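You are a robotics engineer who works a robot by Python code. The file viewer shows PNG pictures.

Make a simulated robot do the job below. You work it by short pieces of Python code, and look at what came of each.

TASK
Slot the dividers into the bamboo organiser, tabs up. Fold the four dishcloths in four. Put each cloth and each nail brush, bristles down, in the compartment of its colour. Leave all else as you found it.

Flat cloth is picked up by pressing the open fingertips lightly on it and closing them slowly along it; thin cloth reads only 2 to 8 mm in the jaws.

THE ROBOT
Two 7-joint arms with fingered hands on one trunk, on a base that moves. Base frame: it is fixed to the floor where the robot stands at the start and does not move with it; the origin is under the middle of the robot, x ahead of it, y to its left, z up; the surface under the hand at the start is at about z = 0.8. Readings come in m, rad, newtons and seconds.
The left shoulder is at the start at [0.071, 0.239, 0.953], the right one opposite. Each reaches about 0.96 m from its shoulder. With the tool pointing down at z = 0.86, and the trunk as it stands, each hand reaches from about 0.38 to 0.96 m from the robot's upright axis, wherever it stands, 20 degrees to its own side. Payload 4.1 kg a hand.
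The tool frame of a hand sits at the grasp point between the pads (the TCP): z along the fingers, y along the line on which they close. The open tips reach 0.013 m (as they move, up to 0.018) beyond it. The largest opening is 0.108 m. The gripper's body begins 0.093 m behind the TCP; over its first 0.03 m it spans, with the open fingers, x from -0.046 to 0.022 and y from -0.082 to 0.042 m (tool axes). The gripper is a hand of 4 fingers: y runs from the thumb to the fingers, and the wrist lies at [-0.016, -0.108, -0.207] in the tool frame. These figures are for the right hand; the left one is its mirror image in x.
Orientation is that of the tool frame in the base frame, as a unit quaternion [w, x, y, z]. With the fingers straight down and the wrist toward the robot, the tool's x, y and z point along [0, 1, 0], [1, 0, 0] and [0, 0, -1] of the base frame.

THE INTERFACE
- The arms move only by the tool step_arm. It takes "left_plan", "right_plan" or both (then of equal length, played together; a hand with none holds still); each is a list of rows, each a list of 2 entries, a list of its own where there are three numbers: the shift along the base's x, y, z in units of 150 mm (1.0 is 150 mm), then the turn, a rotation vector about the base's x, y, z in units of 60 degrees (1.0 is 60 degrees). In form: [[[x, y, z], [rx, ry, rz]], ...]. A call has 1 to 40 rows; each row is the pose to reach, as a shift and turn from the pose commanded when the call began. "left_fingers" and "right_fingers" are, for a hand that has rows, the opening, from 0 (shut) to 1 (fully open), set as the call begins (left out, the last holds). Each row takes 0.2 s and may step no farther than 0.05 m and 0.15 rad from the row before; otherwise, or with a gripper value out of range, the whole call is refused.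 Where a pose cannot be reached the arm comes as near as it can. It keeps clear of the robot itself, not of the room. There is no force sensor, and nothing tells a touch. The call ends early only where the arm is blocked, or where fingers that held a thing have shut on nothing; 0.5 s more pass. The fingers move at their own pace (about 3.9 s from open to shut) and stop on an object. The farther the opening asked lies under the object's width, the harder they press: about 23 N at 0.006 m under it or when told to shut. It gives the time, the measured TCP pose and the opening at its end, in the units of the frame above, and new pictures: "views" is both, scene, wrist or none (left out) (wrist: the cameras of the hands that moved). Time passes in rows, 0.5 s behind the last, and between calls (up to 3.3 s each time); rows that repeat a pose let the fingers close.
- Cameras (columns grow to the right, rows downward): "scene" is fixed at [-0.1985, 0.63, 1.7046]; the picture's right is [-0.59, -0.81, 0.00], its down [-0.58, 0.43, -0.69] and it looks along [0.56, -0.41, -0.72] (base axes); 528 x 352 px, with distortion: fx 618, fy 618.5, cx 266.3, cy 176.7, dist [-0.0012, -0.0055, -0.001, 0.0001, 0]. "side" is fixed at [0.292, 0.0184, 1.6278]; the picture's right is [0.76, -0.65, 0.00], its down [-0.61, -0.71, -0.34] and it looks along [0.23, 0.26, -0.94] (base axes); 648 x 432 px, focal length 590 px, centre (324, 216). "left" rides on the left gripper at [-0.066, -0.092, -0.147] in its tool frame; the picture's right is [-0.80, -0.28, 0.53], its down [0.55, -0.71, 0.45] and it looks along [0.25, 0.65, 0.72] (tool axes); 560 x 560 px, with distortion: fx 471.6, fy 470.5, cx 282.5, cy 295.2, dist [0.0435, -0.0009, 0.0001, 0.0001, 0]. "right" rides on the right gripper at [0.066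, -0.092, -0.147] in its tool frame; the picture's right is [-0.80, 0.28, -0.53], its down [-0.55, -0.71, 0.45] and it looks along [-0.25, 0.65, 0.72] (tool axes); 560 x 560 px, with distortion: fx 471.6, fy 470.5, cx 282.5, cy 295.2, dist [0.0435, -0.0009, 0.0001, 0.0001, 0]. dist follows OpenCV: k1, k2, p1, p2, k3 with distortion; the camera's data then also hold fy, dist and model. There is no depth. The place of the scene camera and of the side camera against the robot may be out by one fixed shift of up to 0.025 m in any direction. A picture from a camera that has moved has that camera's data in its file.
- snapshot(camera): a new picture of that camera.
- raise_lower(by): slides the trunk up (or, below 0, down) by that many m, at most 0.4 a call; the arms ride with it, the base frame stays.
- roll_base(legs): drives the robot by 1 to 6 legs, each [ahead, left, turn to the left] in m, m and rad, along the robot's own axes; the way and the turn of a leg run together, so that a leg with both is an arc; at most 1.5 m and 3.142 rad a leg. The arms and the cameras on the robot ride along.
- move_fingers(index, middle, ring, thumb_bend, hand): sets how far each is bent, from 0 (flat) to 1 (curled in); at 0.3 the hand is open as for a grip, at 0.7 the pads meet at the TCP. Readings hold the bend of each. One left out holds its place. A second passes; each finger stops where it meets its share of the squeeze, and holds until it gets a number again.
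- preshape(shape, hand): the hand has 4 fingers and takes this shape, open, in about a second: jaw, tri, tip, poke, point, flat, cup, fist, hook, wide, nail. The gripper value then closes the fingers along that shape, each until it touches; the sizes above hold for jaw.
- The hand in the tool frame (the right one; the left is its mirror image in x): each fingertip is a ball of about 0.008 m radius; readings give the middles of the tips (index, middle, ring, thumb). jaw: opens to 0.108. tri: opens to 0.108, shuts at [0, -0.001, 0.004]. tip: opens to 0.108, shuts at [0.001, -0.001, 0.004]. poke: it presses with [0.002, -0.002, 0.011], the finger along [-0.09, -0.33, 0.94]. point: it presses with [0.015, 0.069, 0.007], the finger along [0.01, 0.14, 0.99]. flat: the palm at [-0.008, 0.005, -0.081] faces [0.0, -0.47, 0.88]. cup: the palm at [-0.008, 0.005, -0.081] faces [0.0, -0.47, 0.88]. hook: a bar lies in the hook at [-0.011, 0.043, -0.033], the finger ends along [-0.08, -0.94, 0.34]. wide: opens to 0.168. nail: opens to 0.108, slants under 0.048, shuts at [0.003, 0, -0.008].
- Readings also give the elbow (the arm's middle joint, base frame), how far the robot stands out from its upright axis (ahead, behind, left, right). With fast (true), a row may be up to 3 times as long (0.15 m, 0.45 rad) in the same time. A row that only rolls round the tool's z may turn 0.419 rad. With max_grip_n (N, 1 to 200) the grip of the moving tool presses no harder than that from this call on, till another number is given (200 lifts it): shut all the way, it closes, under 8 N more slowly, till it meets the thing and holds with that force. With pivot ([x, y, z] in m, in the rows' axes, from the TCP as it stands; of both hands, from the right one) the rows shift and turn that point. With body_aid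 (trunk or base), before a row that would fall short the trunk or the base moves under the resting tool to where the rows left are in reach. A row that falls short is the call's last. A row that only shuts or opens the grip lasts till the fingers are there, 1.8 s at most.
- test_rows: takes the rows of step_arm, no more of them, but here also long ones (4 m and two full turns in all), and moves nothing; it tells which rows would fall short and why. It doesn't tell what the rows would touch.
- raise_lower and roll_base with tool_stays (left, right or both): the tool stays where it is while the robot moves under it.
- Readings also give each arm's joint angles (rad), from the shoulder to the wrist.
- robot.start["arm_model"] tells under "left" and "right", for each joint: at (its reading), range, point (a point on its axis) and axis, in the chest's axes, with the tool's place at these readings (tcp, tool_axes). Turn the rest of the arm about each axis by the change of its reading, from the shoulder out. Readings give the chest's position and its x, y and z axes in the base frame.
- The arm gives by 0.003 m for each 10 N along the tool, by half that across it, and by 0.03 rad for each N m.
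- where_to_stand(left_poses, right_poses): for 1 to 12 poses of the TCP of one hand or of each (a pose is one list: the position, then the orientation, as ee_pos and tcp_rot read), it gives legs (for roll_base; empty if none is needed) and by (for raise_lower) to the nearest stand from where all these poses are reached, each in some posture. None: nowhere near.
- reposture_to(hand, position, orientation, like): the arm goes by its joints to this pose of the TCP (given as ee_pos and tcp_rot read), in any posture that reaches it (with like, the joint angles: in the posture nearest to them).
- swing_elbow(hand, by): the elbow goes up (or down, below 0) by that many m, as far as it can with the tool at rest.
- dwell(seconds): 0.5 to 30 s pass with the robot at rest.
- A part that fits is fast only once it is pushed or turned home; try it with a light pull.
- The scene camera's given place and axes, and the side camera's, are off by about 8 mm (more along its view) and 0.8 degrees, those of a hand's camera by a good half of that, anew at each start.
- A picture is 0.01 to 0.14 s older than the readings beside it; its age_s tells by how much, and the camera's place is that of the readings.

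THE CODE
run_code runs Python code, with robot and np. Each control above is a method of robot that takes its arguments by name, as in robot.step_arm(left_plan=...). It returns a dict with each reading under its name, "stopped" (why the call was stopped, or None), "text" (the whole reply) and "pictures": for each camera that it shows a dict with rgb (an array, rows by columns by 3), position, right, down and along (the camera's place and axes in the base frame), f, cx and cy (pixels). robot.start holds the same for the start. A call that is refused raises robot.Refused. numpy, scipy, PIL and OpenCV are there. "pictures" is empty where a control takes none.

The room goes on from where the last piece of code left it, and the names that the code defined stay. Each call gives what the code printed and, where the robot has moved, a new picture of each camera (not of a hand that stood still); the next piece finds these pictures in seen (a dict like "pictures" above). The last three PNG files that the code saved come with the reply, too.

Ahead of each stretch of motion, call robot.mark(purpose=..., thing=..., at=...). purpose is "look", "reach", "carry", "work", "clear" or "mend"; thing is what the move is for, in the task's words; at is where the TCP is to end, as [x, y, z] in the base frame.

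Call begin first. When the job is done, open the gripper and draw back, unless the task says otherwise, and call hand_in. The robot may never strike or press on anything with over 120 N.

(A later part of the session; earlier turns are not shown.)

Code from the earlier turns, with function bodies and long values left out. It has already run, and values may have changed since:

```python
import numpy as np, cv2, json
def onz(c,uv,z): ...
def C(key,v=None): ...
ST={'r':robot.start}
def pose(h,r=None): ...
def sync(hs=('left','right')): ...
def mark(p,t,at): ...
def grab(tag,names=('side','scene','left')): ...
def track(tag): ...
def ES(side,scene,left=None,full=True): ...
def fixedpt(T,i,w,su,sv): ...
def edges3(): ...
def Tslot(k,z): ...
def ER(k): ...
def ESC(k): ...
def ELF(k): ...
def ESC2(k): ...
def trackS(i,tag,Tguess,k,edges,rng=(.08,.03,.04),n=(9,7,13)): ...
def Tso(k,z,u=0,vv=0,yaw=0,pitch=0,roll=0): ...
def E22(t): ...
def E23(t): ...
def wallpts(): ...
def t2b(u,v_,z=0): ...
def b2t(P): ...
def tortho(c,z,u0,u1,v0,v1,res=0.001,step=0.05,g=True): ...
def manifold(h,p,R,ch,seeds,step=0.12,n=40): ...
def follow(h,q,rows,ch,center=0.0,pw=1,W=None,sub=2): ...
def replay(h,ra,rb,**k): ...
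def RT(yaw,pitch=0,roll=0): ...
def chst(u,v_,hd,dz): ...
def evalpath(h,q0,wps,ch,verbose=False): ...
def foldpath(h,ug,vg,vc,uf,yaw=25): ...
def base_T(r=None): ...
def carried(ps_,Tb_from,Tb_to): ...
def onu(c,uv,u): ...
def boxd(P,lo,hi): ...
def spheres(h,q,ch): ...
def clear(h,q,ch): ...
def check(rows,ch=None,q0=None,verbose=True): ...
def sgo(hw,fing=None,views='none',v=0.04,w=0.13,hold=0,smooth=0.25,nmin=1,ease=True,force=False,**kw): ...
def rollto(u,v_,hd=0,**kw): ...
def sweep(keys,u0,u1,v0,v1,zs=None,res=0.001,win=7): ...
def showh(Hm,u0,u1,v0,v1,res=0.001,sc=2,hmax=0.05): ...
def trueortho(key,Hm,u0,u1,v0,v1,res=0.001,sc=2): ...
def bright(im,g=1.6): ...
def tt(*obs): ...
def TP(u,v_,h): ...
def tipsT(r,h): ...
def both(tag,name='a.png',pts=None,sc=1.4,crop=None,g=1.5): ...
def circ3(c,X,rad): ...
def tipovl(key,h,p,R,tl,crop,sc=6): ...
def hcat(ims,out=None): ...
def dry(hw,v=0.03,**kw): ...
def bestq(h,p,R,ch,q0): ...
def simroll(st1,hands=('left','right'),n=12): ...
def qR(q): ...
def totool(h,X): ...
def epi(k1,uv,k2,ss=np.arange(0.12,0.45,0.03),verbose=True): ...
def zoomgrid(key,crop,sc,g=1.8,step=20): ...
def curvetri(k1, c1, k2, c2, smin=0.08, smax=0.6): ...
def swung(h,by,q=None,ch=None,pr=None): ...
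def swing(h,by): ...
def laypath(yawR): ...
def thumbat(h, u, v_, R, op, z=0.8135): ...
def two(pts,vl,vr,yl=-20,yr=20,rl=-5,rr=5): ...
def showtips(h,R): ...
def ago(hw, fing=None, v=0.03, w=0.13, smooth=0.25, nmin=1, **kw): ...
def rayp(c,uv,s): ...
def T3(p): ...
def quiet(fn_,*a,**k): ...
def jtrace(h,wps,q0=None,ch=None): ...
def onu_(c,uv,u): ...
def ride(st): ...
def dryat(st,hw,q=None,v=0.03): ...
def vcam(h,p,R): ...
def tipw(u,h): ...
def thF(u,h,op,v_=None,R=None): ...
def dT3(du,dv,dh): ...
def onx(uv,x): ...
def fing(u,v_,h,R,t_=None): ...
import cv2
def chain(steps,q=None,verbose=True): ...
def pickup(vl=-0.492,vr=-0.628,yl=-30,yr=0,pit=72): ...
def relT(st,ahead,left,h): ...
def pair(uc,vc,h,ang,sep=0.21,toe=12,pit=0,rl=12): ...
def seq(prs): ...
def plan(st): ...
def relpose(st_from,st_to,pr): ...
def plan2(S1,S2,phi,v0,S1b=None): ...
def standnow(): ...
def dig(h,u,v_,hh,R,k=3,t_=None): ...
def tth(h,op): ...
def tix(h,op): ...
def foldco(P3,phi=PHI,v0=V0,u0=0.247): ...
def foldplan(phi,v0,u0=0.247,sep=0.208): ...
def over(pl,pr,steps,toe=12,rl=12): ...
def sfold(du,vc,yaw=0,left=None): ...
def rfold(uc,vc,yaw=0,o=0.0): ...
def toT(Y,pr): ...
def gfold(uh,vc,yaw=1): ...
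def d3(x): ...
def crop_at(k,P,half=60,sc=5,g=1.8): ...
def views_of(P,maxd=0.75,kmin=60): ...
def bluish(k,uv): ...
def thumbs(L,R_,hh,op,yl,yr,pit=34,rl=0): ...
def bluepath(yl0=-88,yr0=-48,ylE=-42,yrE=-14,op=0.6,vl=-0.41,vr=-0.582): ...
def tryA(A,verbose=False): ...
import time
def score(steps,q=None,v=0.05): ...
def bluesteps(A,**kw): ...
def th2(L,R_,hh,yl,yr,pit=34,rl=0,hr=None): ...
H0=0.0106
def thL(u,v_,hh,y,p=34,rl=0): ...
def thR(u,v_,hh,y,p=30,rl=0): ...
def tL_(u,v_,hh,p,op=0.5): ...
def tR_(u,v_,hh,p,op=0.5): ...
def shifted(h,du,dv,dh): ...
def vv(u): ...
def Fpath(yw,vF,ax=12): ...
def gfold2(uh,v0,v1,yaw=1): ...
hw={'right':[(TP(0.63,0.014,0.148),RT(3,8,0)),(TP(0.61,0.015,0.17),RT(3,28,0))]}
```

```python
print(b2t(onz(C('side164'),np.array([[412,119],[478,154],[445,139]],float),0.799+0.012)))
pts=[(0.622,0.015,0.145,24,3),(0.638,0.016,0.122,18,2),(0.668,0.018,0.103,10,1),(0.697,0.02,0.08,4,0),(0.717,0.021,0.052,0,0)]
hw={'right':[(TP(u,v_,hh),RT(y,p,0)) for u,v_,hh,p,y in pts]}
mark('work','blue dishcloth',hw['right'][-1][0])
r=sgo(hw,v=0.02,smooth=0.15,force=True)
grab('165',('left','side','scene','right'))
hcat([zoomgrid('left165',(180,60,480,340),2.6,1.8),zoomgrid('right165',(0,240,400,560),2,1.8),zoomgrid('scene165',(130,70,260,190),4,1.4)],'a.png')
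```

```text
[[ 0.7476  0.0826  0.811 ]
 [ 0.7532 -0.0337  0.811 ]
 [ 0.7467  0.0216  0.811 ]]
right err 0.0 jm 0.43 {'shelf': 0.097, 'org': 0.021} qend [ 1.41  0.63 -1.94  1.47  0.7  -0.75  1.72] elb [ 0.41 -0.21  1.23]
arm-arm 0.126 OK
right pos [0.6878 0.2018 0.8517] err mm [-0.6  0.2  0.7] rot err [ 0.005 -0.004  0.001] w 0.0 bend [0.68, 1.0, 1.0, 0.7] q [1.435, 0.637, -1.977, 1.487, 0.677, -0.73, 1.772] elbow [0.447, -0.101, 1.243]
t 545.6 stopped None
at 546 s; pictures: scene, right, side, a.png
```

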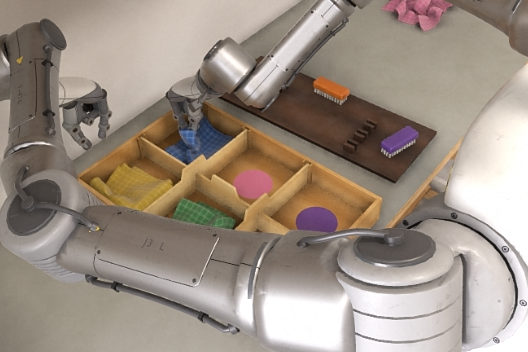

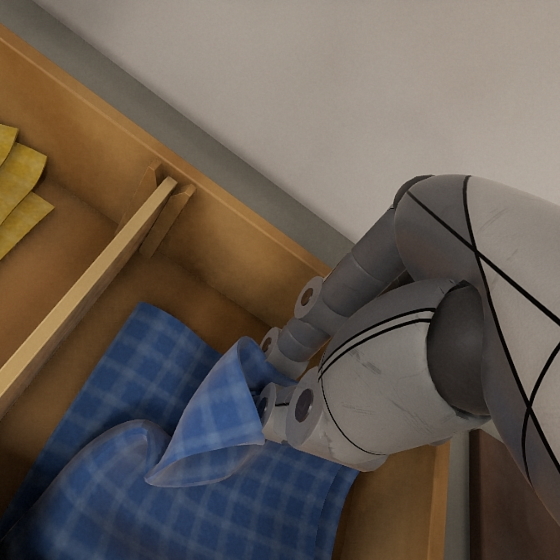

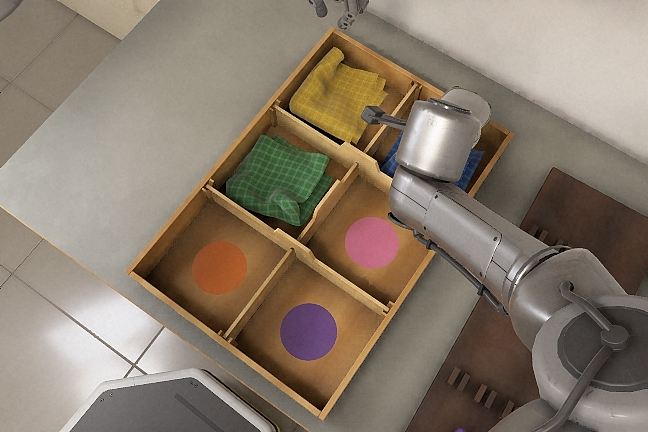

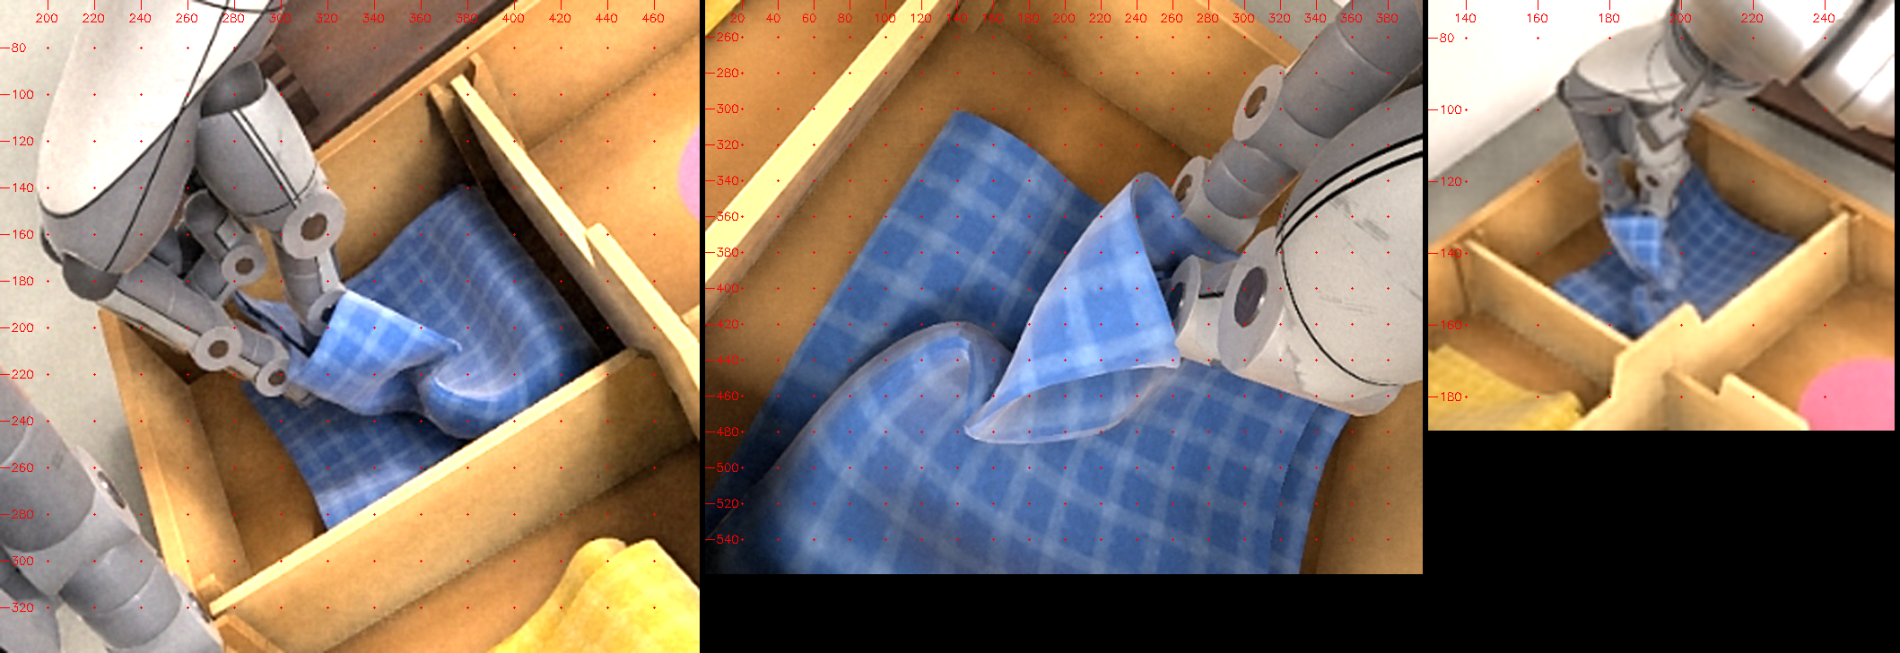

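```python
hw={'right':[(TP(0.727,0.030,0.054),RT(0,-28,0))]}
r=sgo(hw,v=0.02,w=0.1,force=True)
grab('166',('left','side','scene','right'))
hcat([zoomgrid('left166',(180,60,480,340),2.6,1.8),zoomgrid('right166',(0,240,400,560),2,1.8),zoomgrid('scene166',(130,70,260,190),4,1.4)],'a.png')
```

```text
right err 0.0 jm 0.54 {'back': 0.076, 'shelf': 0.069, 'table': 0.09, 'org': 0.01} qend [ 1.46  0.32 -1.84  0.79  1.81 -0.98  0.7 ] elb [ 0.43 -0.09  1.22]
arm-arm 0.069 NOT OK
right pos [0.696  0.2128 0.8532] err mm [0.2 0.  0.2] rot err [ 0.004 -0.003  0.001] w 0.0 bend [0.68, 1.0, 1.0, 0.7] q [1.475, 0.356, -1.836, 0.853, 1.787, -0.969, 0.74] elbow [0.439, 0.0081, 1.225]
t 548.2 stopped None
at 548 s; pictures: scene, right, side, a.png
```

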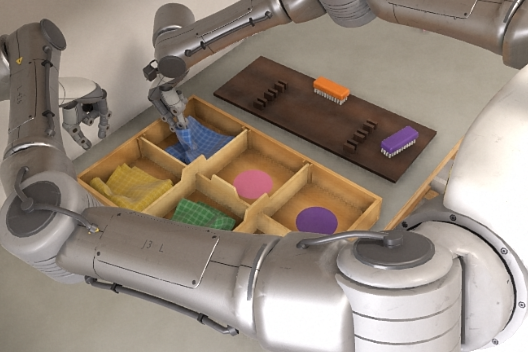

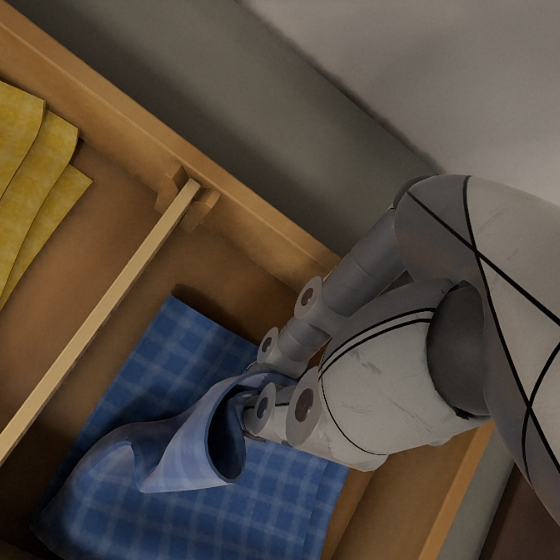

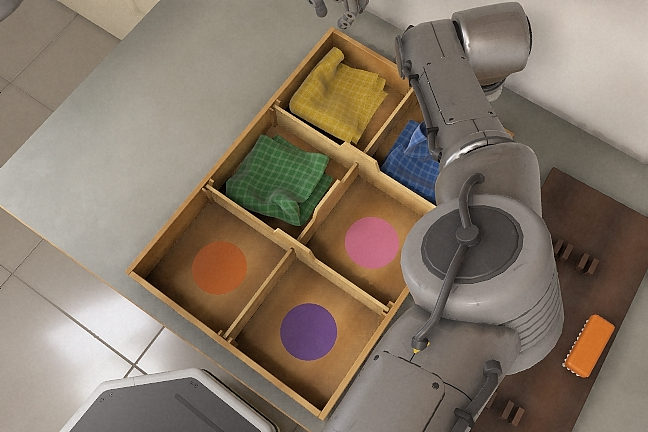

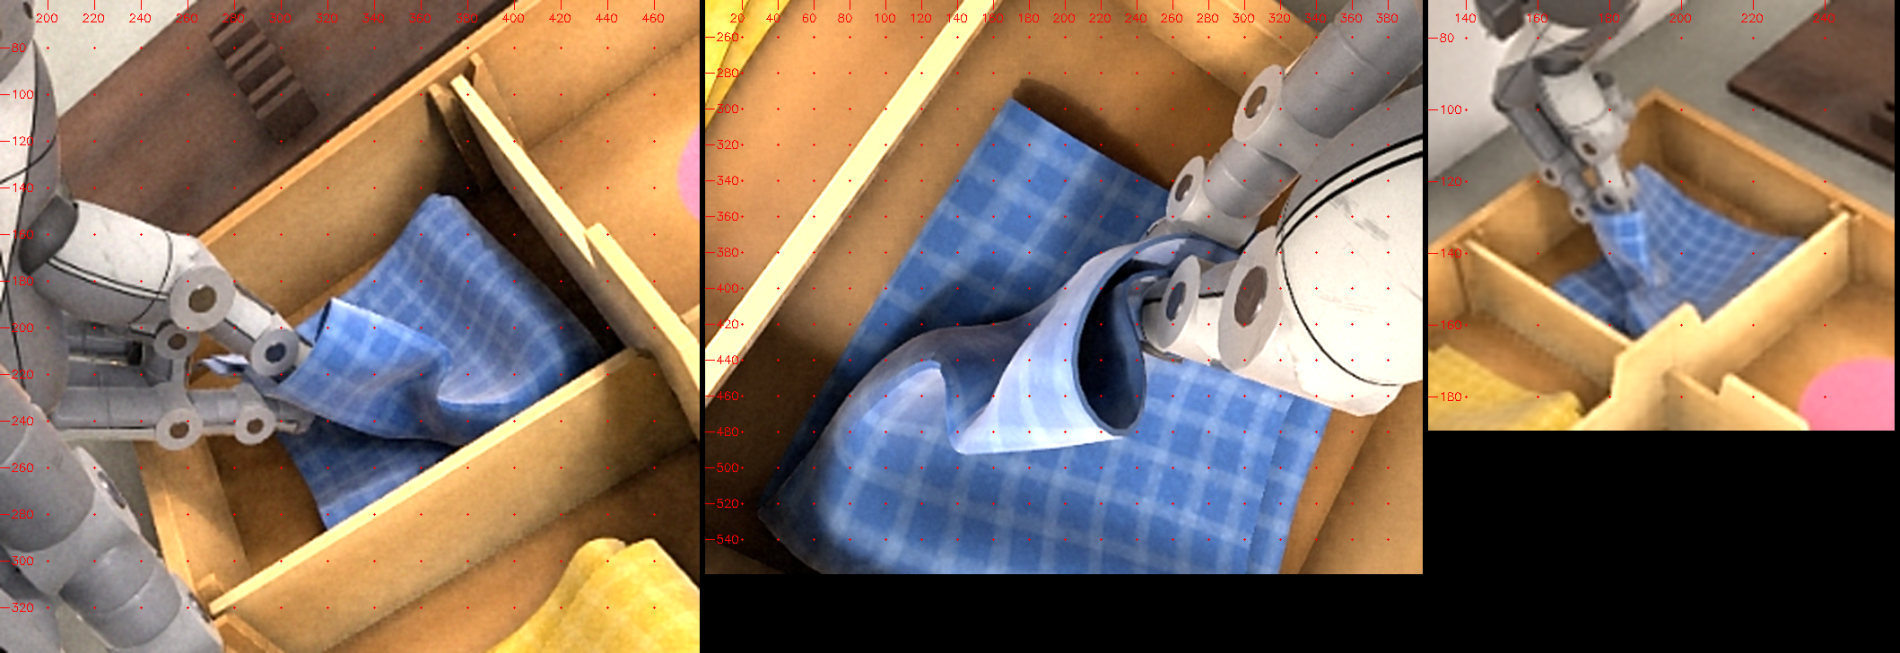

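```python
mark('clear','blue dishcloth',TP(0.75,0.04,0.10))
r=sgo({'right':[(TP(0.730,0.032,0.063),RT(0,-26,0))]},fing={'right':0.2},nmin=4,force=True)
r=sgo({'right':[(TP(0.745,0.04,0.074),RT(0,-20,0)),(TP(0.75,0.035,0.105),RT(0,-8,0))]},v=0.015,force=True)
grab('167',('left','side','scene','right'))
hcat([zoomgrid('left167',(220,100,460,320),3,1.8),zoomgrid('right167',(0,240,400,560),2,1.8),zoomgrid('scene167',(140,90,250,180),4,1.4)],'a.png')
```

```text
right err 0.0 jm 0.73 {'back': 0.076, 'shelf': 0.091, 'table': 0.092, 'org': 0.012} qend [ 1.49  0.37 -1.84  0.89  1.76 -0.95  0.78] elb [ 0.43 -0.11  1.23]
arm-arm 0.066 OK
right pos [0.6976 0.2149 0.8621] err mm [-0.6 -0.6  0.1] rot err [-0.002 -0.002 -0.   ] w 0.0242 bend [0.61, 0.93, 0.95, 0.61] q [1.499, 0.386, -1.859, 0.934, 1.751, -0.934, 0.806] elbow [0.442, -0.0, 1.238]
t 549.5 stopped None
right err 0.0 jm 0.51 {'back': 0.072, 'shelf': 0.043, 'org': 0.024} qend [ 1.62  0.53 -2.05  1.31  1.28 -0.66  1.38] elb [ 0.43 -0.15  1.29]
arm-arm 0.061 OK
NOTE ['stopped in row 4 (right hand): the held thing left the tool; the commanded pose is now the measured one']
right pos [0.7133 0.2246 0.8893] err mm [ -3.5   1.2 -14.7] rot err [-0.026  0.1   -0.001] w 0.0218 bend [0.62, 0.93, 0.95, 0.62] q [1.593, 0.476, -2.018, 1.199, 1.494, -0.703, 1.169] elbow [0.447, -0.0239, 1.285]
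t 550.8 stopped stopped in row 4 (right hand): the held thing left the tool; the commanded pose is now the measured one
at 551 s; pictures: scene, right, side, a.png
```

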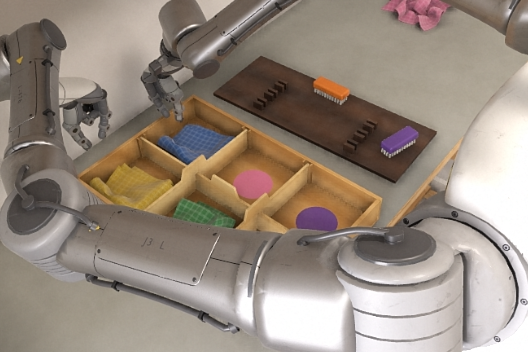

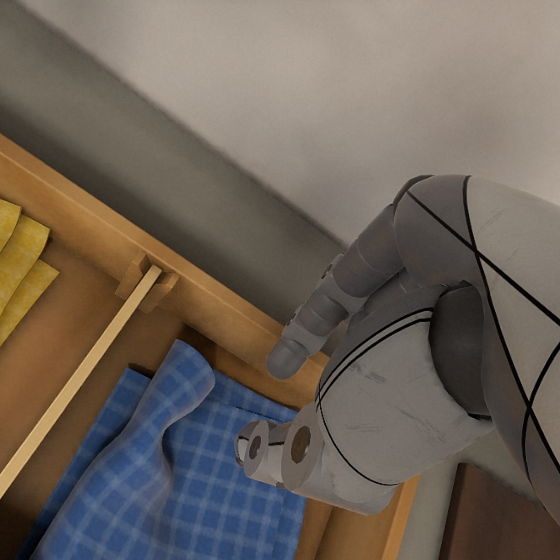

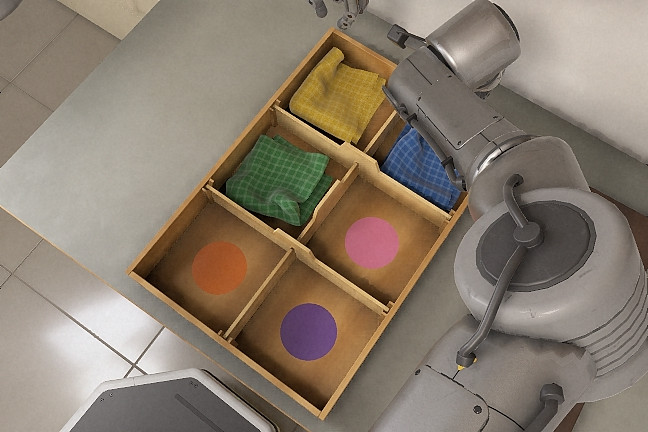

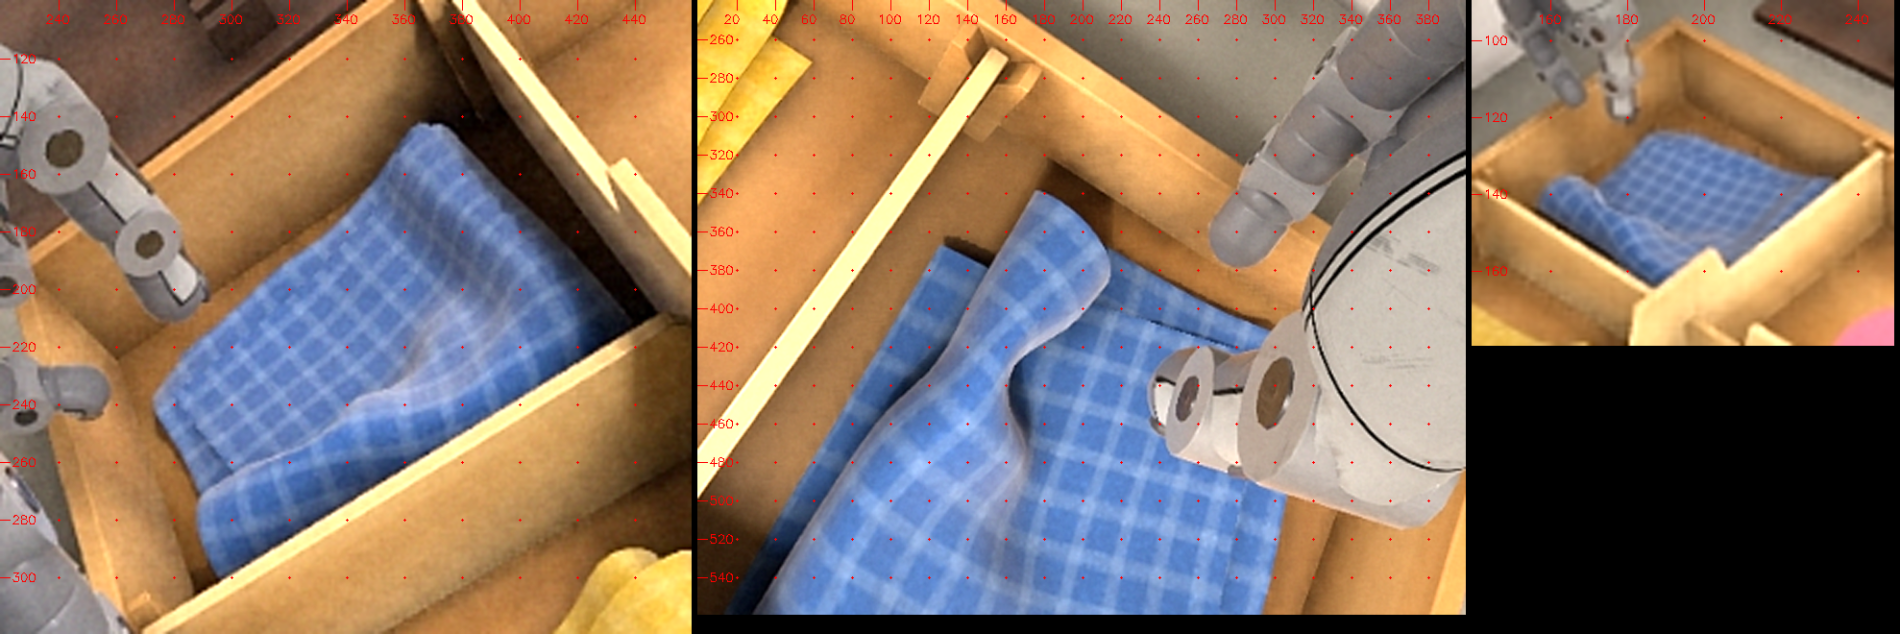

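```python
hcat([bright(tortho(C(k),0.799+0.016,0.61,0.80,-0.07,0.12,res=0.0003,step=0.02),1.9) for k in ('right167','left167')],'a.png')
ims=[]
for k in ('right149','right150','right153','left142'):
    im=bright(tortho(C(k),0.799+0.002,0.51,0.73,-0.80,-0.66,res=0.0003,step=0.02),1.4).copy(); cv2.putText(im,k,(10,720),0,0.7,(255,255,0),2); ims.append(im)
im=bright(tortho(C('left87'),0.799+0.002,0.51,0.73,-0.80,-0.66,res=0.0003,step=0.02),1.6); ims[2]=im
hcat(ims,'b.png')
```

```text
at 551 s; pictures: a.png, b.png
```

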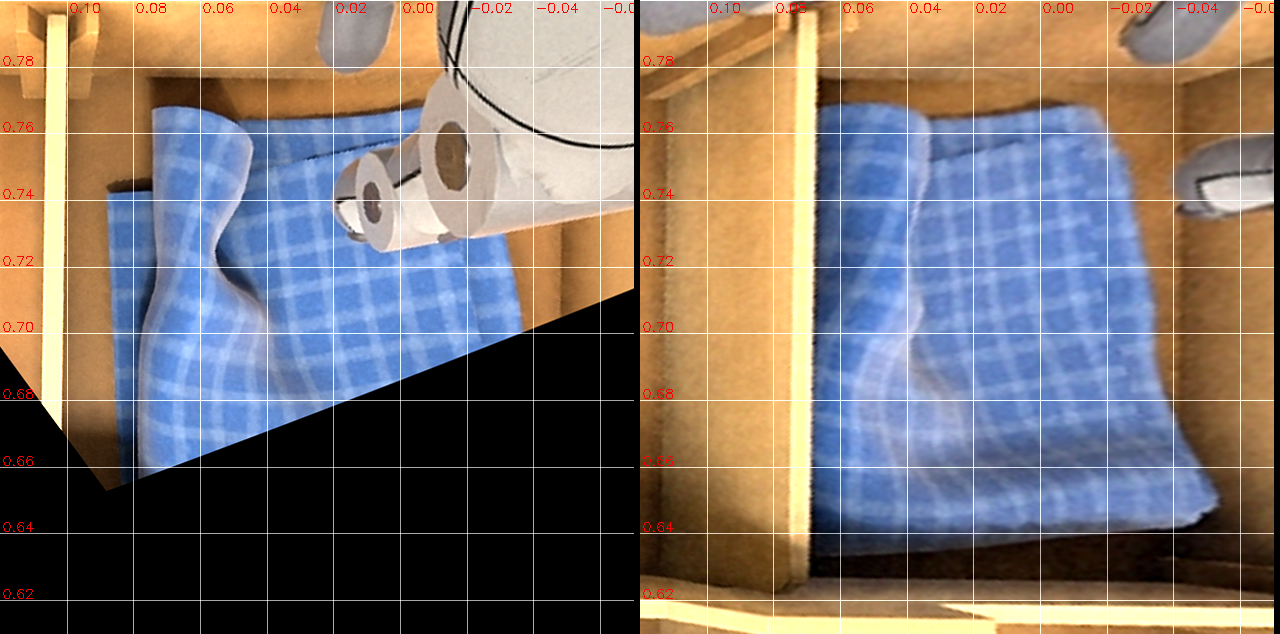

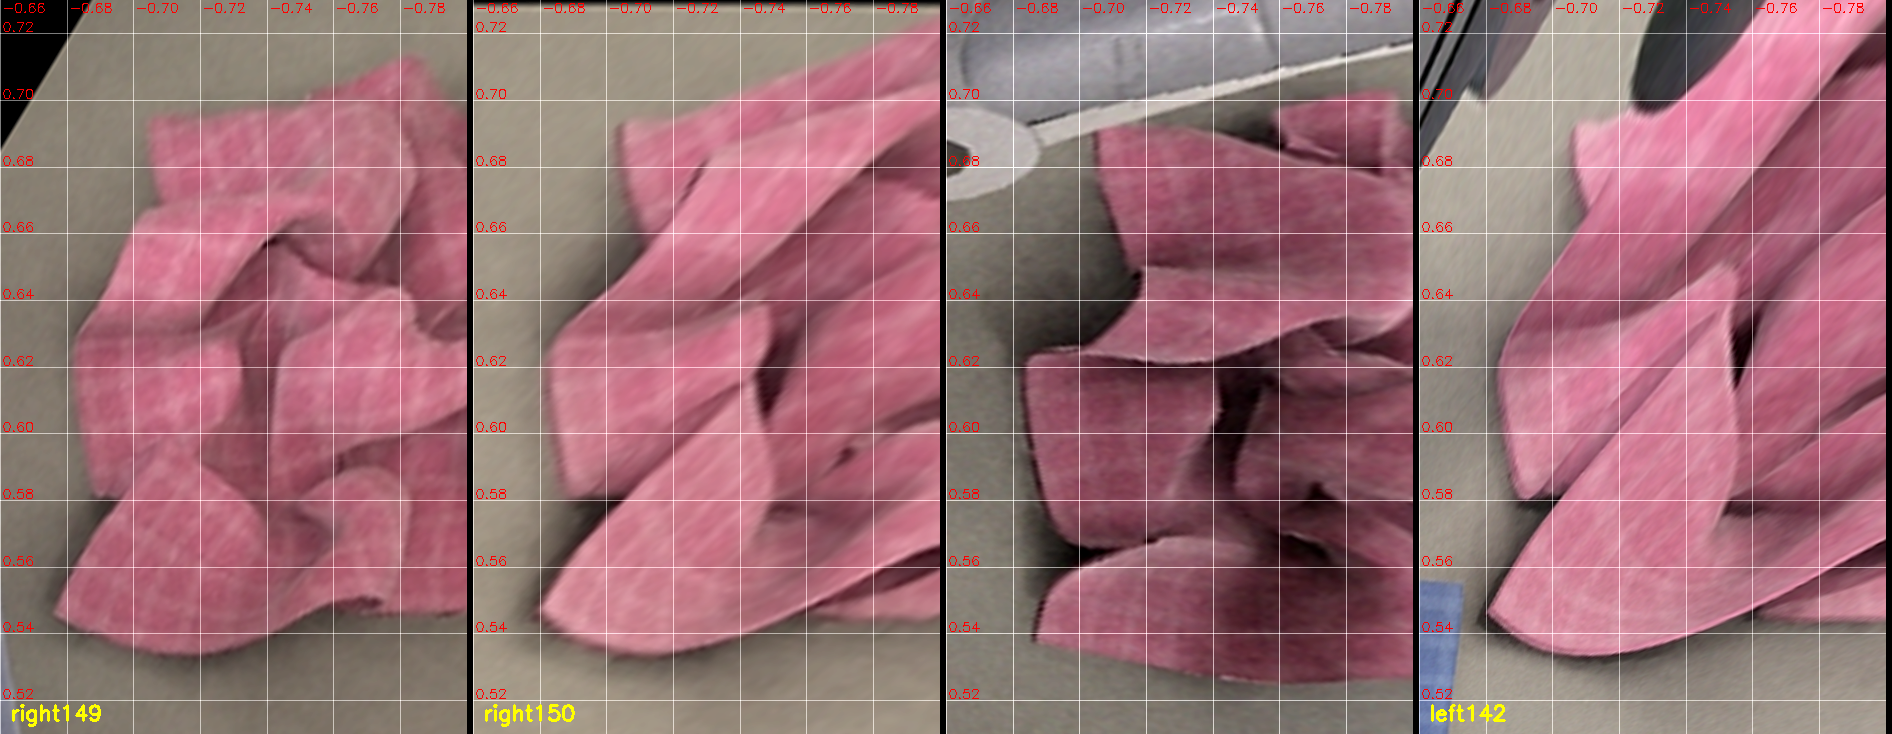

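```python
sync(); stn=standnow()
def pinksteps(A,yl0=-55,ylE=-44,yrE=-8):
    hovL=thL(0.545,-0.69,0.10,yl0,30,2); prs=thL(0.549,-0.705,H0,yl0,34,2); Rw=thR(0.26,-0.61,0.10,yrE,24); Rw2=thR(0.24,-0.61,0.07,yrE,24)
    e=[relpose(A,stn,(p+np.array([0,0,0.03]),R)) for p,R in (hovL,Rw)]
    up=(TP(0.72,0.03,0.16),RT(3,10,0)); upl=(TP(0.75,0.27,0.17),RT(-70,10,0))
    dr=[(thL(0.43,-0.57,H0,(yl0+ylE)/2,32),Rw2),(thL(0.31,-0.44,H0,ylE,30),Rw2),(thL(0.31,-0.44,H0,ylE,30),thR(0.35,-0.63,H0,yrE,30)),(thL(0.27,-0.415,H0,ylE,30),thR(0.27,-0.61,H0,yrE,30))]
    un=[thumbs((0.225,-0.385),(0.22,-0.60),0.0,0.5,ylE,yrE,50),thumbs((0.2635,-0.415),(0.2635,-0.61),-0.024,0.5,ylE,yrE,62)]
    return [(stn,{'left':[upl,e[0]],'right':[up,e[1]]}),(A,seq([(prs,Rw2)]+dr+un))],e
t0=time.time(); rng=np.random.default_rng(1); res=[]
while time.time()-t0<90:
    A=(round(rng.uniform(-0.28,-0.12),2),round(rng.uniform(-0.32,-0.16),2),round(rng.uniform(-48,-26)),0.3)
    kw=dict(yl0=round(rng.uniform(-70,-40)),ylE=round(rng.uniform(-60,-38)),yrE=round(rng.uniform(-22,-5)))
    s,q=score(pinksteps(A,**kw)[0]); res.append((s,A,kw,q is not None))
good=[x for x in res if x[3]]; print(len(res),len(good))
good.sort(key=lambda x:-min(x[0]['jm']/10,x[0]['cl'],x[0]['aa']+0.01,x[0]['elb']/25))
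for g in good[:10]: print(g[:3])
```

```text
319 197
({'err': 0.0, 'jm': 0.371, 'cl': 0.018, 'aa': 0.057, 'elb': 0.79}, (-0.26, -0.26, -46, 0.3), {'yl0': -52, 'ylE': -54, 'yrE': -18})
({'err': 0.0, 'jm': 0.421, 'cl': 0.018, 'aa': 0.047, 'elb': 0.555}, (-0.17, -0.18, -42, 0.3), {'yl0': -50, 'ylE': -40, 'yrE': -21})
({'err': 0.0, 'jm': 0.42, 'cl': 0.016, 'aa': 0.045, 'elb': 0.531}, (-0.2, -0.21, -41, 0.3), {'yl0': -42, 'ylE': -41, 'yrE': -17})
({'err': 0.0, 'jm': 0.231, 'cl': 0.015, 'aa': 0.044, 'elb': 0.517}, (-0.17, -0.19, -40, 0.3), {'yl0': -42, 'ylE': -42, 'yrE': -5})
({'err': 0.0, 'jm': 0.371, 'cl': 0.014, 'aa': 0.05, 'elb': 0.755}, (-0.21, -0.21, -45, 0.3), {'yl0': -58, 'ylE': -60, 'yrE': -21})
({'err': 0.0, 'jm': 0.2, 'cl': 0.013, 'aa': 0.052, 'elb': 0.763}, (-0.26, -0.26, -45, 0.3), {'yl0': -53, 'ylE': -47, 'yrE': -20})
({'err': 0.0, 'jm': 0.251, 'cl': 0.013, 'aa': 0.06, 'elb': 0.557}, (-0.16, -0.17, -39, 0.3), {'yl0': -69, 'ylE': -56, 'yrE': -17})
({'err': 0.0, 'jm': 0.421, 'cl': 0.012, 'aa': 0.051, 'elb': 0.643}, (-0.14, -0.18, -40, 0.3), {'yl0': -49, 'ylE': -41, 'yrE': -19})
({'err': 0.0, 'jm': 0.38, 'cl': 0.012, 'aa': 0.058, 'elb': 0.99}, (-0.24, -0.28, -48, 0.3), {'yl0': -43, 'ylE': -59, 'yrE': -17})
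({'err': 0.0, 'jm': 0.31, 'cl': 0.012, 'aa': 0.062, 'elb': 0.954}, (-0.19, -0.23, -44, 0.3), {'yl0': -66, 'ylE': -55, 'yrE': -16})
at 551 s; pictures: none, as the robot has not moved
```

```python
for A,kw in [((-0.18,-0.19,-43,0.3),dict(yl0=-50,ylE=-42,yrE=-18)),((-0.22,-0.22,-44,0.3),dict(yl0=-50,ylE=-46,yrE=-16))]:
    st_,e=pinksteps(A,**kw); print(A,[T3(x[0]) for x in e])
    w=st_[1][1]
    chain([st_[0],(A,{k:w[k][:1] for k in w}),(A,{k:w[k][1:3] for k in w}),(A,{k:w[k][3:5] for k in w}),(A,{k:w[k][5:] for k in w})])
```

```text
(-0.18, -0.19, -43, 0.3) [array([0.867, 0.24 , 0.156]), array([0.599, 0.139, 0.153])]
(-0.04020557880892767, 0.1499325229316145, -2.0370942333218305, 0.30369999999999997) left err 0.0 jm 0.68 {'back': 0.02} qend [ 0.87  0.28 -0.6   1.02  0.02 -0.61  0.8 ] elb [0.36 0.42 1.04]
     right err 0.0 jm 0.46 {'back': 0.091, 'shelf': 0.04, 'org': 0.07} qend [ 1.42  0.73 -1.95  1.95 -0.09 -0.96  2.04] elb [ 0.39 -0.24  1.25]
     arm-arm 0.077 OK
(-0.18, -0.19, -43, 0.3) left err 0.0 jm 0.26 {'table': 0.067, 'rack': 0.074} qend [ 1.   -0.11  0.63  0.3  -0.99  0.04  0.55] elb [ 0.22 -0.35  1.06]
     right err 0.0 jm 0.57 {'side': 0.034} qend [ 1.28  0.71 -1.95  1.88 -0.22 -0.97  2.06] elb [-0.13 -0.77  1.2 ]
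     arm-arm 0.056 OK
(-0.18, -0.19, -43, 0.3) left err 0.0 jm 0.36 {'table': 0.045, 'org': -0.012, 'rack': 0.015} qend [ 0.1   0.48 -0.83  1.94 -0.65 -1.03  1.22] elb [0.19 0.01 0.91]
     right err 0.0 jm 0.62 {'side': 0.034} qend [ 1.24  0.72 -1.89  1.88 -0.22 -0.96  2.  ] elb [-0.13 -0.77  1.18]
     arm-arm 0.053 NOT OK
(-0.18, -0.19, -43, 0.3) left err 0.0 jm 0.49 {'table': 0.056, 'org': 0.026, 'rack': 0.055} qend [ 0.01  0.47 -0.87  2.02 -0.74 -1.07  1.22] elb [0.16 0.03 0.9 ]
     right err 0.0 jm 0.66 {'side': 0.037, 'table': 0.073} qend [ 1.07  0.61 -1.82  1.64 -0.45 -0.91  2.07] elb [-0.13 -0.74  1.11]
     arm-arm 0.051 OK
(-0.18, -0.19, -43, 0.3) left err 0.0 jm 0.5 {'table': 0.033, 'org': 0.06, 'rack': 0.057} qend [-0.08  0.48 -0.88  1.61 -1.79 -0.98  2.14] elb [0.13 0.06 0.9 ]
     right err 0.0 jm 0.46 {'side': 0.061, 'table': 0.05} qend [ 0.8   0.51 -1.78  1.28 -1.26 -1.2   2.54] elb [-0.17 -0.7   1.02]
     arm-arm 0.076 OK
(-0.22, -0.22, -44, 0.3) [array([0.875, 0.305, 0.156]), array([0.609, 0.201, 0.153])]
(-0.04020557880892767, 0.1499325229316145, -2.0370942333218305, 0.30369999999999997) left err 0.0 jm 0.76 {'back': 0.012} qend [ 0.85  0.37 -0.57  1.04  0.12 -0.57  0.72] elb [0.36 0.45 1.05]
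     right err 0.0 jm 0.45 {'back': 0.091, 'shelf': 0.04, 'org': 0.07} qend [ 1.46  0.59 -1.93  1.84 -0.03 -0.94  2.03] elb [ 0.41 -0.19  1.25]
     arm-arm 0.078 OK
(-0.22, -0.22, -44, 0.3) left err 0.0 jm 0.33 {'table': 0.067, 'rack': 0.08} qend [ 0.91  0.06  0.01  0.37 -0.5  -0.01  0.68] elb [ 0.21 -0.35  1.04]
     right err 0.0 jm 0.63 {'side': 0.027} qend [ 1.32  0.58 -1.93  1.79 -0.16 -0.94  2.04] elb [-0.13 -0.78  1.19]
     arm-arm 0.071 OK
(-0.22, -0.22, -44, 0.3) left err 0.0 jm 0.46 {'table': 0.051, 'org': 0.026, 'rack': 0.023} qend [-0.01  0.5  -0.63  1.97 -0.53 -0.83  1.04] elb [0.13 0.01 0.91]
     right err 0.0 jm 0.64 {'side': 0.027} qend [ 1.28  0.58 -1.89  1.79 -0.16 -0.94  1.99] elb [-0.14 -0.78  1.18]
     arm-arm 0.056 OK
(-0.22, -0.22, -44, 0.3) left err 0.0 jm 0.46 {'table': 0.073, 'org': 0.081, 'rack': 0.052} qend [-0.11  0.49 -0.66  2.06 -0.61 -0.85  1.04] elb [0.1  0.04 0.91]
     right err 0.0 jm 0.69 {'side': 0.03, 'table': 0.073} qend [ 1.11  0.48 -1.82  1.53 -0.4  -0.88  2.05] elb [-0.14 -0.75  1.11]
     arm-arm 0.056 OK
(-0.22, -0.22, -44, 0.3) left err 0.0 jm 0.47 {'table': 0.031, 'rack': 0.054} qend [-0.24  0.45 -0.53  1.65 -2.1  -0.66  2.43] elb [0.05 0.06 0.91]
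     right err 0.0 jm 0.45 {'side': 0.055, 'table': 0.051} qend [ 0.84  0.39 -1.79  1.18 -1.24 -1.16  2.55] elb [-0.17 -0.7   1.01]
     arm-arm 0.082 OK
at 551 s; pictures: none, as the robot has not moved
```

```python
A=(-0.22,-0.225,-44,0.3)
hovL=thL(0.47,-0.60,0.135,-56,26,2); Rw=thR(0.26,-0.60,0.135,-16,24)
e=[relpose(A,stn,x) for x in (hovL,Rw)]; print([T3(x[0]) for x in e])
hw0={'left':[(TP(0.745,0.265,0.17),RT(-60,10,0)),e[0]],'right':[(TP(0.725,0.045,0.145),RT(5,2,0)),e[1]]}
Rw2=thR(0.24,-0.61,0.07,-16,24)
ok,q=chain([(stn,hw0),(A,seq([(thL(0.545,-0.698,0.05,-56,34,2),Rw2),(thL(0.549,-0.705,H0,-56,34,2),Rw2)])),(A,{'left':[thL(0.43,-0.57,H0,-52,31),thL(0.31,-0.44,H0,-46,30)]})])
if ok:
    mark('clear','blue dishcloth',e[1][0])
    r=sgo(hw0,fing={'left':0.6,'right':0.6},v=0.035)
    mark('reach','pink dishcloth',hovL[0])
    r=rollto(*A[:3])
    grab('168',('left','right','side','scene'))
    hcat([C('left168')['rgb'],C('right168')['rgb']],'a.png')
    for h in ('left','right'): print(ST['r'][h+'_fingertips'][3])
```

```text
[array([0.756, 0.321, 0.159]), array([0.598, 0.212, 0.158])]
(-0.04020557880892767, 0.1499325229316145, -2.0370942333218305, 0.30369999999999997) left err 0.0 jm 0.76 {'back': 0.092} qend [ 0.64  0.62 -0.65  1.61  0.24 -0.8   0.76] elb [0.3  0.56 1.02]
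     right err 0.0 jm 0.49 {'back': 0.089, 'shelf': 0.041, 'org': 0.067} qend [ 1.44  0.58 -1.89  1.87 -0.   -0.98  1.98] elb [ 0.41 -0.19  1.24]
     arm-arm 0.048 OK
(-0.22, -0.225, -44, 0.3) left err 0.0 jm 0.45 {'table': 0.067, 'org': 0.081, 'rack': 0.074} qend [ 0.88  0.2  -0.52  0.49  0.04 -0.02  0.64] elb [ 0.24 -0.32  1.04]
     right err 0.0 jm 0.65 {'side': 0.024} qend [ 1.29  0.58 -1.9   1.79 -0.16 -0.95  2.  ] elb [-0.13 -0.78  1.18]
     arm-arm 0.049 OK
(-0.22, -0.225, -44, 0.3) left err 0.0 jm 0.52 {'table': 0.052, 'org': 0.049, 'rack': 0.024} qend [-0.09  0.33 -0.48  1.99 -0.45 -0.77  0.77] elb [ 0.07 -0.02  0.89]
     arm-arm 0.064 OK
left err 0.0 jm 0.76 {'back': 0.081} qend [ 0.63  0.64 -0.65  1.65  0.24 -0.81  0.77] elb [0.3  0.57 1.02]
right err 0.0 jm 0.48 {'back': 0.08, 'shelf': 0.033, 'org': 0.061} qend [ 1.46  0.58 -1.91  1.9  -0.01 -1.01  2.  ] elb [ 0.42 -0.19  1.25]
arm-arm 0.048 OK
left pos [0.6498 0.5015 0.9582] err mm [-0.9 -0.6  0.2] rot err [0.003 0.    0.004] w 0.0659 bend [0.45, 0.93, 0.95, 0.46] q [0.613, 0.613, -0.621, 1.658, 0.227, -0.833, 0.738] elbow [0.142, 0.615, 1.016]
right pos [0.526  0.3558 0.9574] err mm [ 0.5 -0.5  0.1] rot err [0.002 0.    0.002] w 0.0667 bend [0.46, 0.93, 0.95, 0.44] q [1.461, 0.585, -1.916, 1.901, -0.019, -1.004, 2.016] elbow [0.449, -0.078, 1.25]
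t 554.3 stopped None
base [-0.2151 -0.2224  0.    ] -43.46194282128035 None [0.83, 0.29, 0.51, 0.4] L [ 0.4935 -0.6197  0.9578] R [ 0.3033 -0.5988  0.9573]
[0.0034, -0.0403, 0.003]
[-0.0043, -0.0404, 0.0029]
at 557 s; pictures: scene, right, left, side, a.png
```

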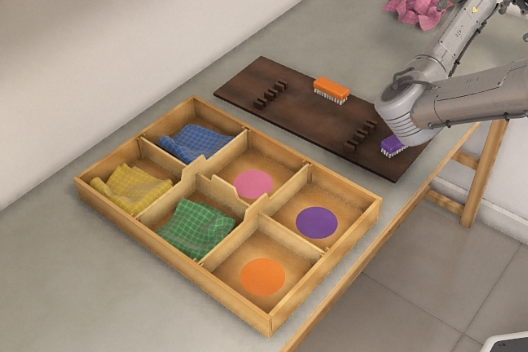

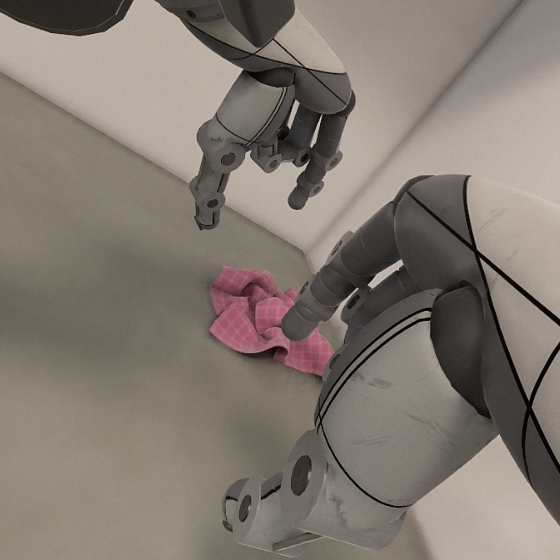

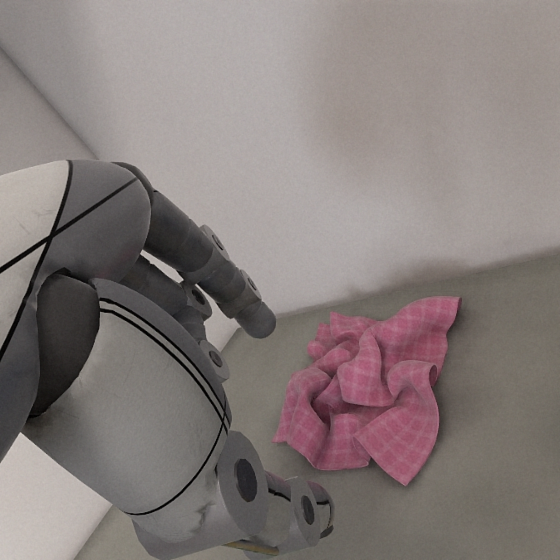

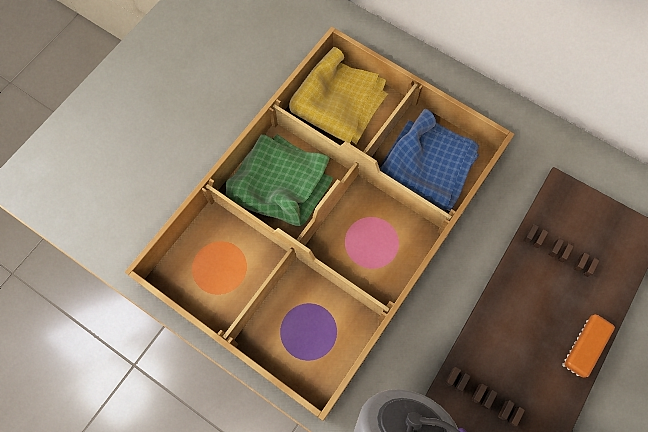

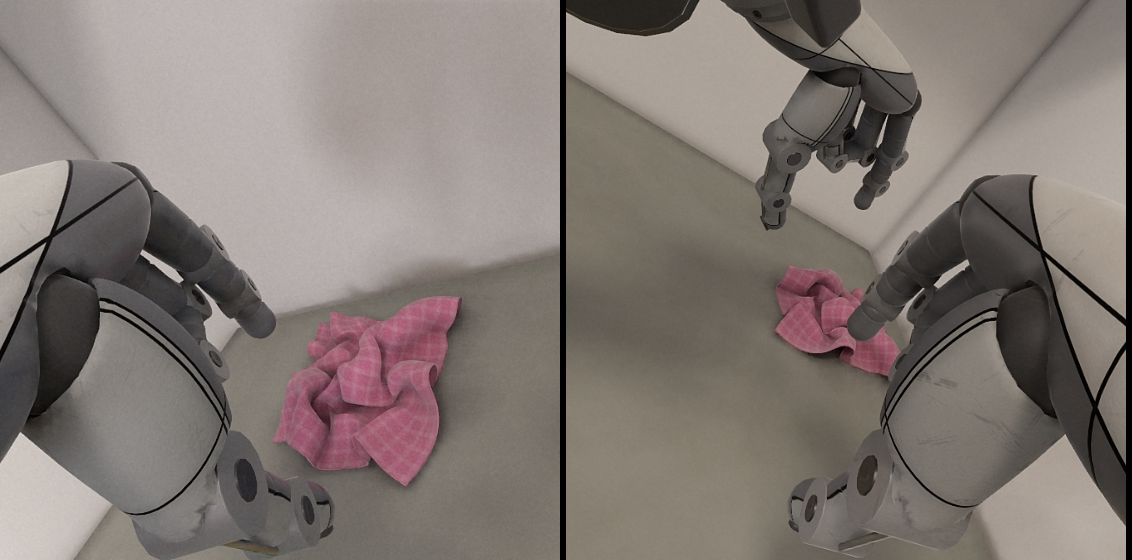

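```python
hcat([zoomgrid('left168',(330,340,470,500),5,1.6),zoomgrid('right168',(195,280,315,380),7,1.6)],'a.png')
tt(('left168',(406,486)),('right168',(208,331)))
tt(('left168',(354,436)),('right168',(243,297)))
X=curvetri('left168',[(406,486),(420,468),(433,445),(439,420),(436,395)],'right168',[(208,331),(220,343),(235,351),(252,353),(268,350),(280,345),(288,348)],0.2,0.5)
X=curvetri('left168',[(392,476),(378,463),(365,450)],'right168',[(208,331),(216,318),(228,306),(243,297)],0.2,0.5)
```

```text
[ 0.5421 -0.6754  0.0041] [array([-0.3,  1.4]), array([0.9, 0.2])]
[ 0.5603 -0.687   0.0453] [array([ 1.1, -4.8]), array([-3. , -0.5])]
(406, 486) [ 0.544 -0.678  0.001] res 0.1 toolL [ 0.014 -0.     0.175]
(420, 468) [ 0.541 -0.694 -0.003] res 0.2 toolL [0.003 0.009 0.185]
(433, 445) [ 0.534 -0.71   0.001] res 0.1 toolL [-0.012  0.018  0.185]
(439, 420) [ 0.527 -0.722  0.012] res 0.2 toolL [-0.025  0.028  0.178]
(436, 395) [ 0.526 -0.733  0.024] res 0.1 toolL [-0.033  0.041  0.171]
(392, 476) [ 0.541 -0.672  0.022] res 0.0 toolL [0.014 0.003 0.153]
(378, 463) [ 0.552 -0.678  0.025] res 0.1 toolL [0.019 0.014 0.156]
(365, 450) [ 0.562 -0.684  0.029] res 0.1 toolL [0.024 0.026 0.156]
at 557 s; pictures: a.png
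```

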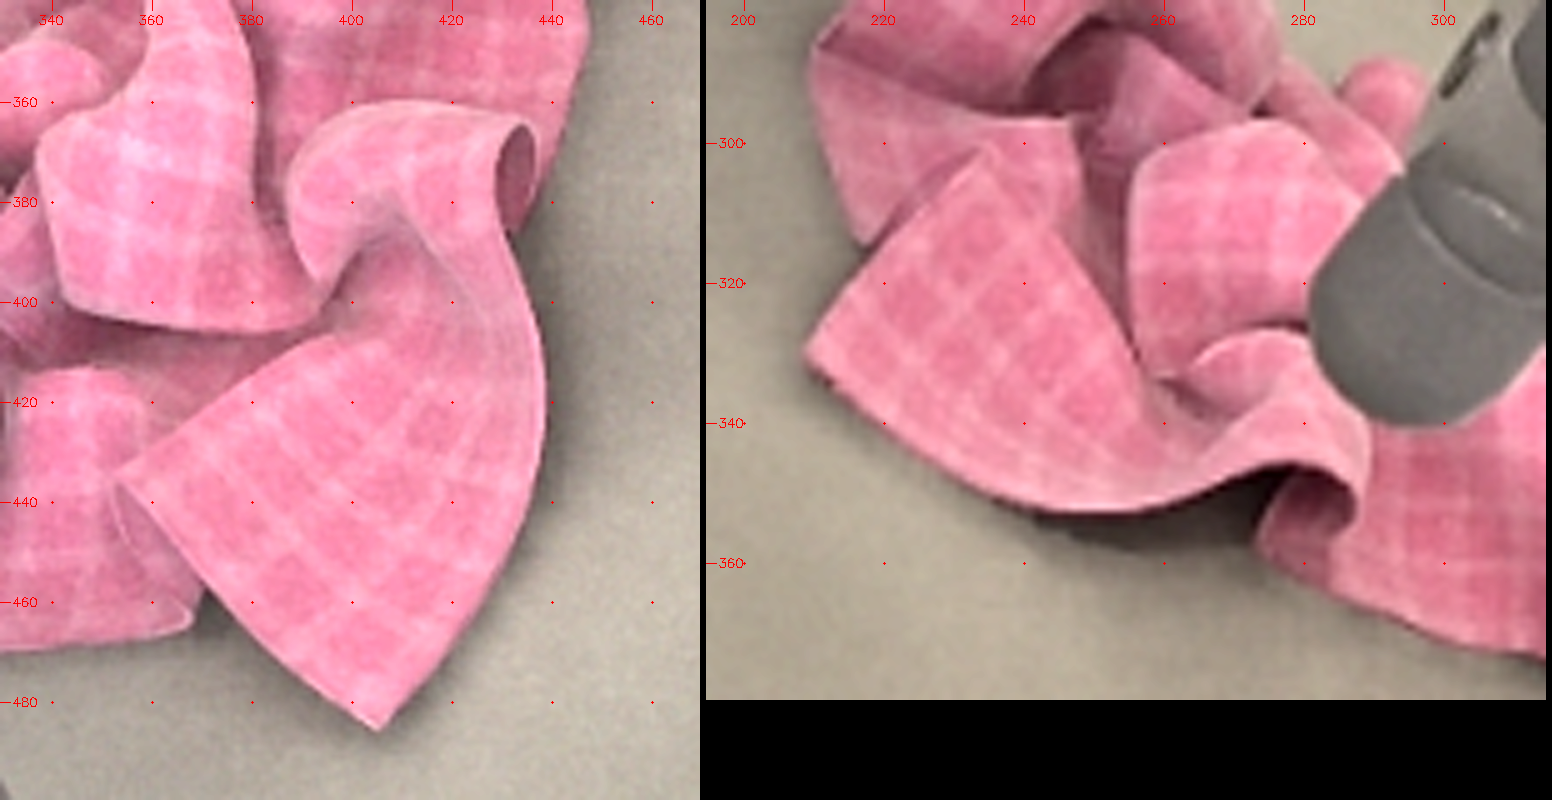

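```python
An=standnow(); tL,tR=[0.0034,-0.0403,0.003],[-0.0043,-0.0404,0.0029]
Rw2=thR(0.25,-0.60,0.075,-16,24)
hw={'left':[thL(0.53,-0.682,0.05,-58,34,2),thL(0.545,-0.695,0.026,-58,34,2)+(0.02,),thL(0.555,-0.70,H0,-58,34,2)+(0.012,)],'right':[thR(0.252,-0.60,0.085,-16,24),Rw2,Rw2]}
ok,q=dry(hw)
if ok:
    mark('reach','pink dishcloth',hw['left'][-1][0])
    r=sgo(hw,v=0.03)
    print(tipsT(ST['r'],'left')[3]-[0,0,.799])
    grab('169',('left','right'))
    hcat([bright(C('left169')['rgb'],1.3),zoomgrid('right169',(140,180,340,380),3,1.6)],'a.png')
```

```text
left err 0.0 jm 0.5 {'table': 0.067, 'org': 0.073, 'rack': 0.067} qend [ 0.88  0.24 -0.63  0.54  0.18 -0.01  0.59] elb [ 0.26 -0.31  1.04]
right err 0.0 jm 0.63 {'side': 0.023} qend [ 1.31  0.56 -1.92  1.81 -0.15 -1.    2.02] elb [-0.11 -0.78  1.19]
arm-arm 0.048 OK
left err 0.0 jm 0.5 {'table': 0.067, 'org': 0.073, 'rack': 0.067} qend [ 0.88  0.24 -0.63  0.54  0.18 -0.01  0.59] elb [ 0.26 -0.31  1.04]
right err 0.0 jm 0.63 {'side': 0.023} qend [ 1.31  0.56 -1.92  1.81 -0.15 -1.    2.02] elb [-0.11 -0.78  1.19]
arm-arm 0.048 OK
left pos [ 0.7345 -0.5621  0.8358] err mm [-0.2 -1.   1.1] rot err [ 0.003 -0.003 -0.   ] w 0.0655 bend [0.45, 0.93, 0.95, 0.46] q [0.859, 0.248, -0.611, 0.595, 0.166, -0.049, 0.583] elbow [0.322, -0.224, 1.033]
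right pos [ 0.4282 -0.5148  0.8938] err mm [-1.2 -0.9  0.7] rot err [0.001 0.    0.007] w 0.0667 bend [0.46, 0.93, 0.95, 0.44] q [1.333, 0.565, -1.943, 1.827, -0.152, -1.0, 2.049] elbow [0.089, -0.782, 1.198]
t 559.4 stopped None
[ 0.5547 -0.7008  0.0117]
at 559 s; pictures: scene, right, left, side, a.png
```

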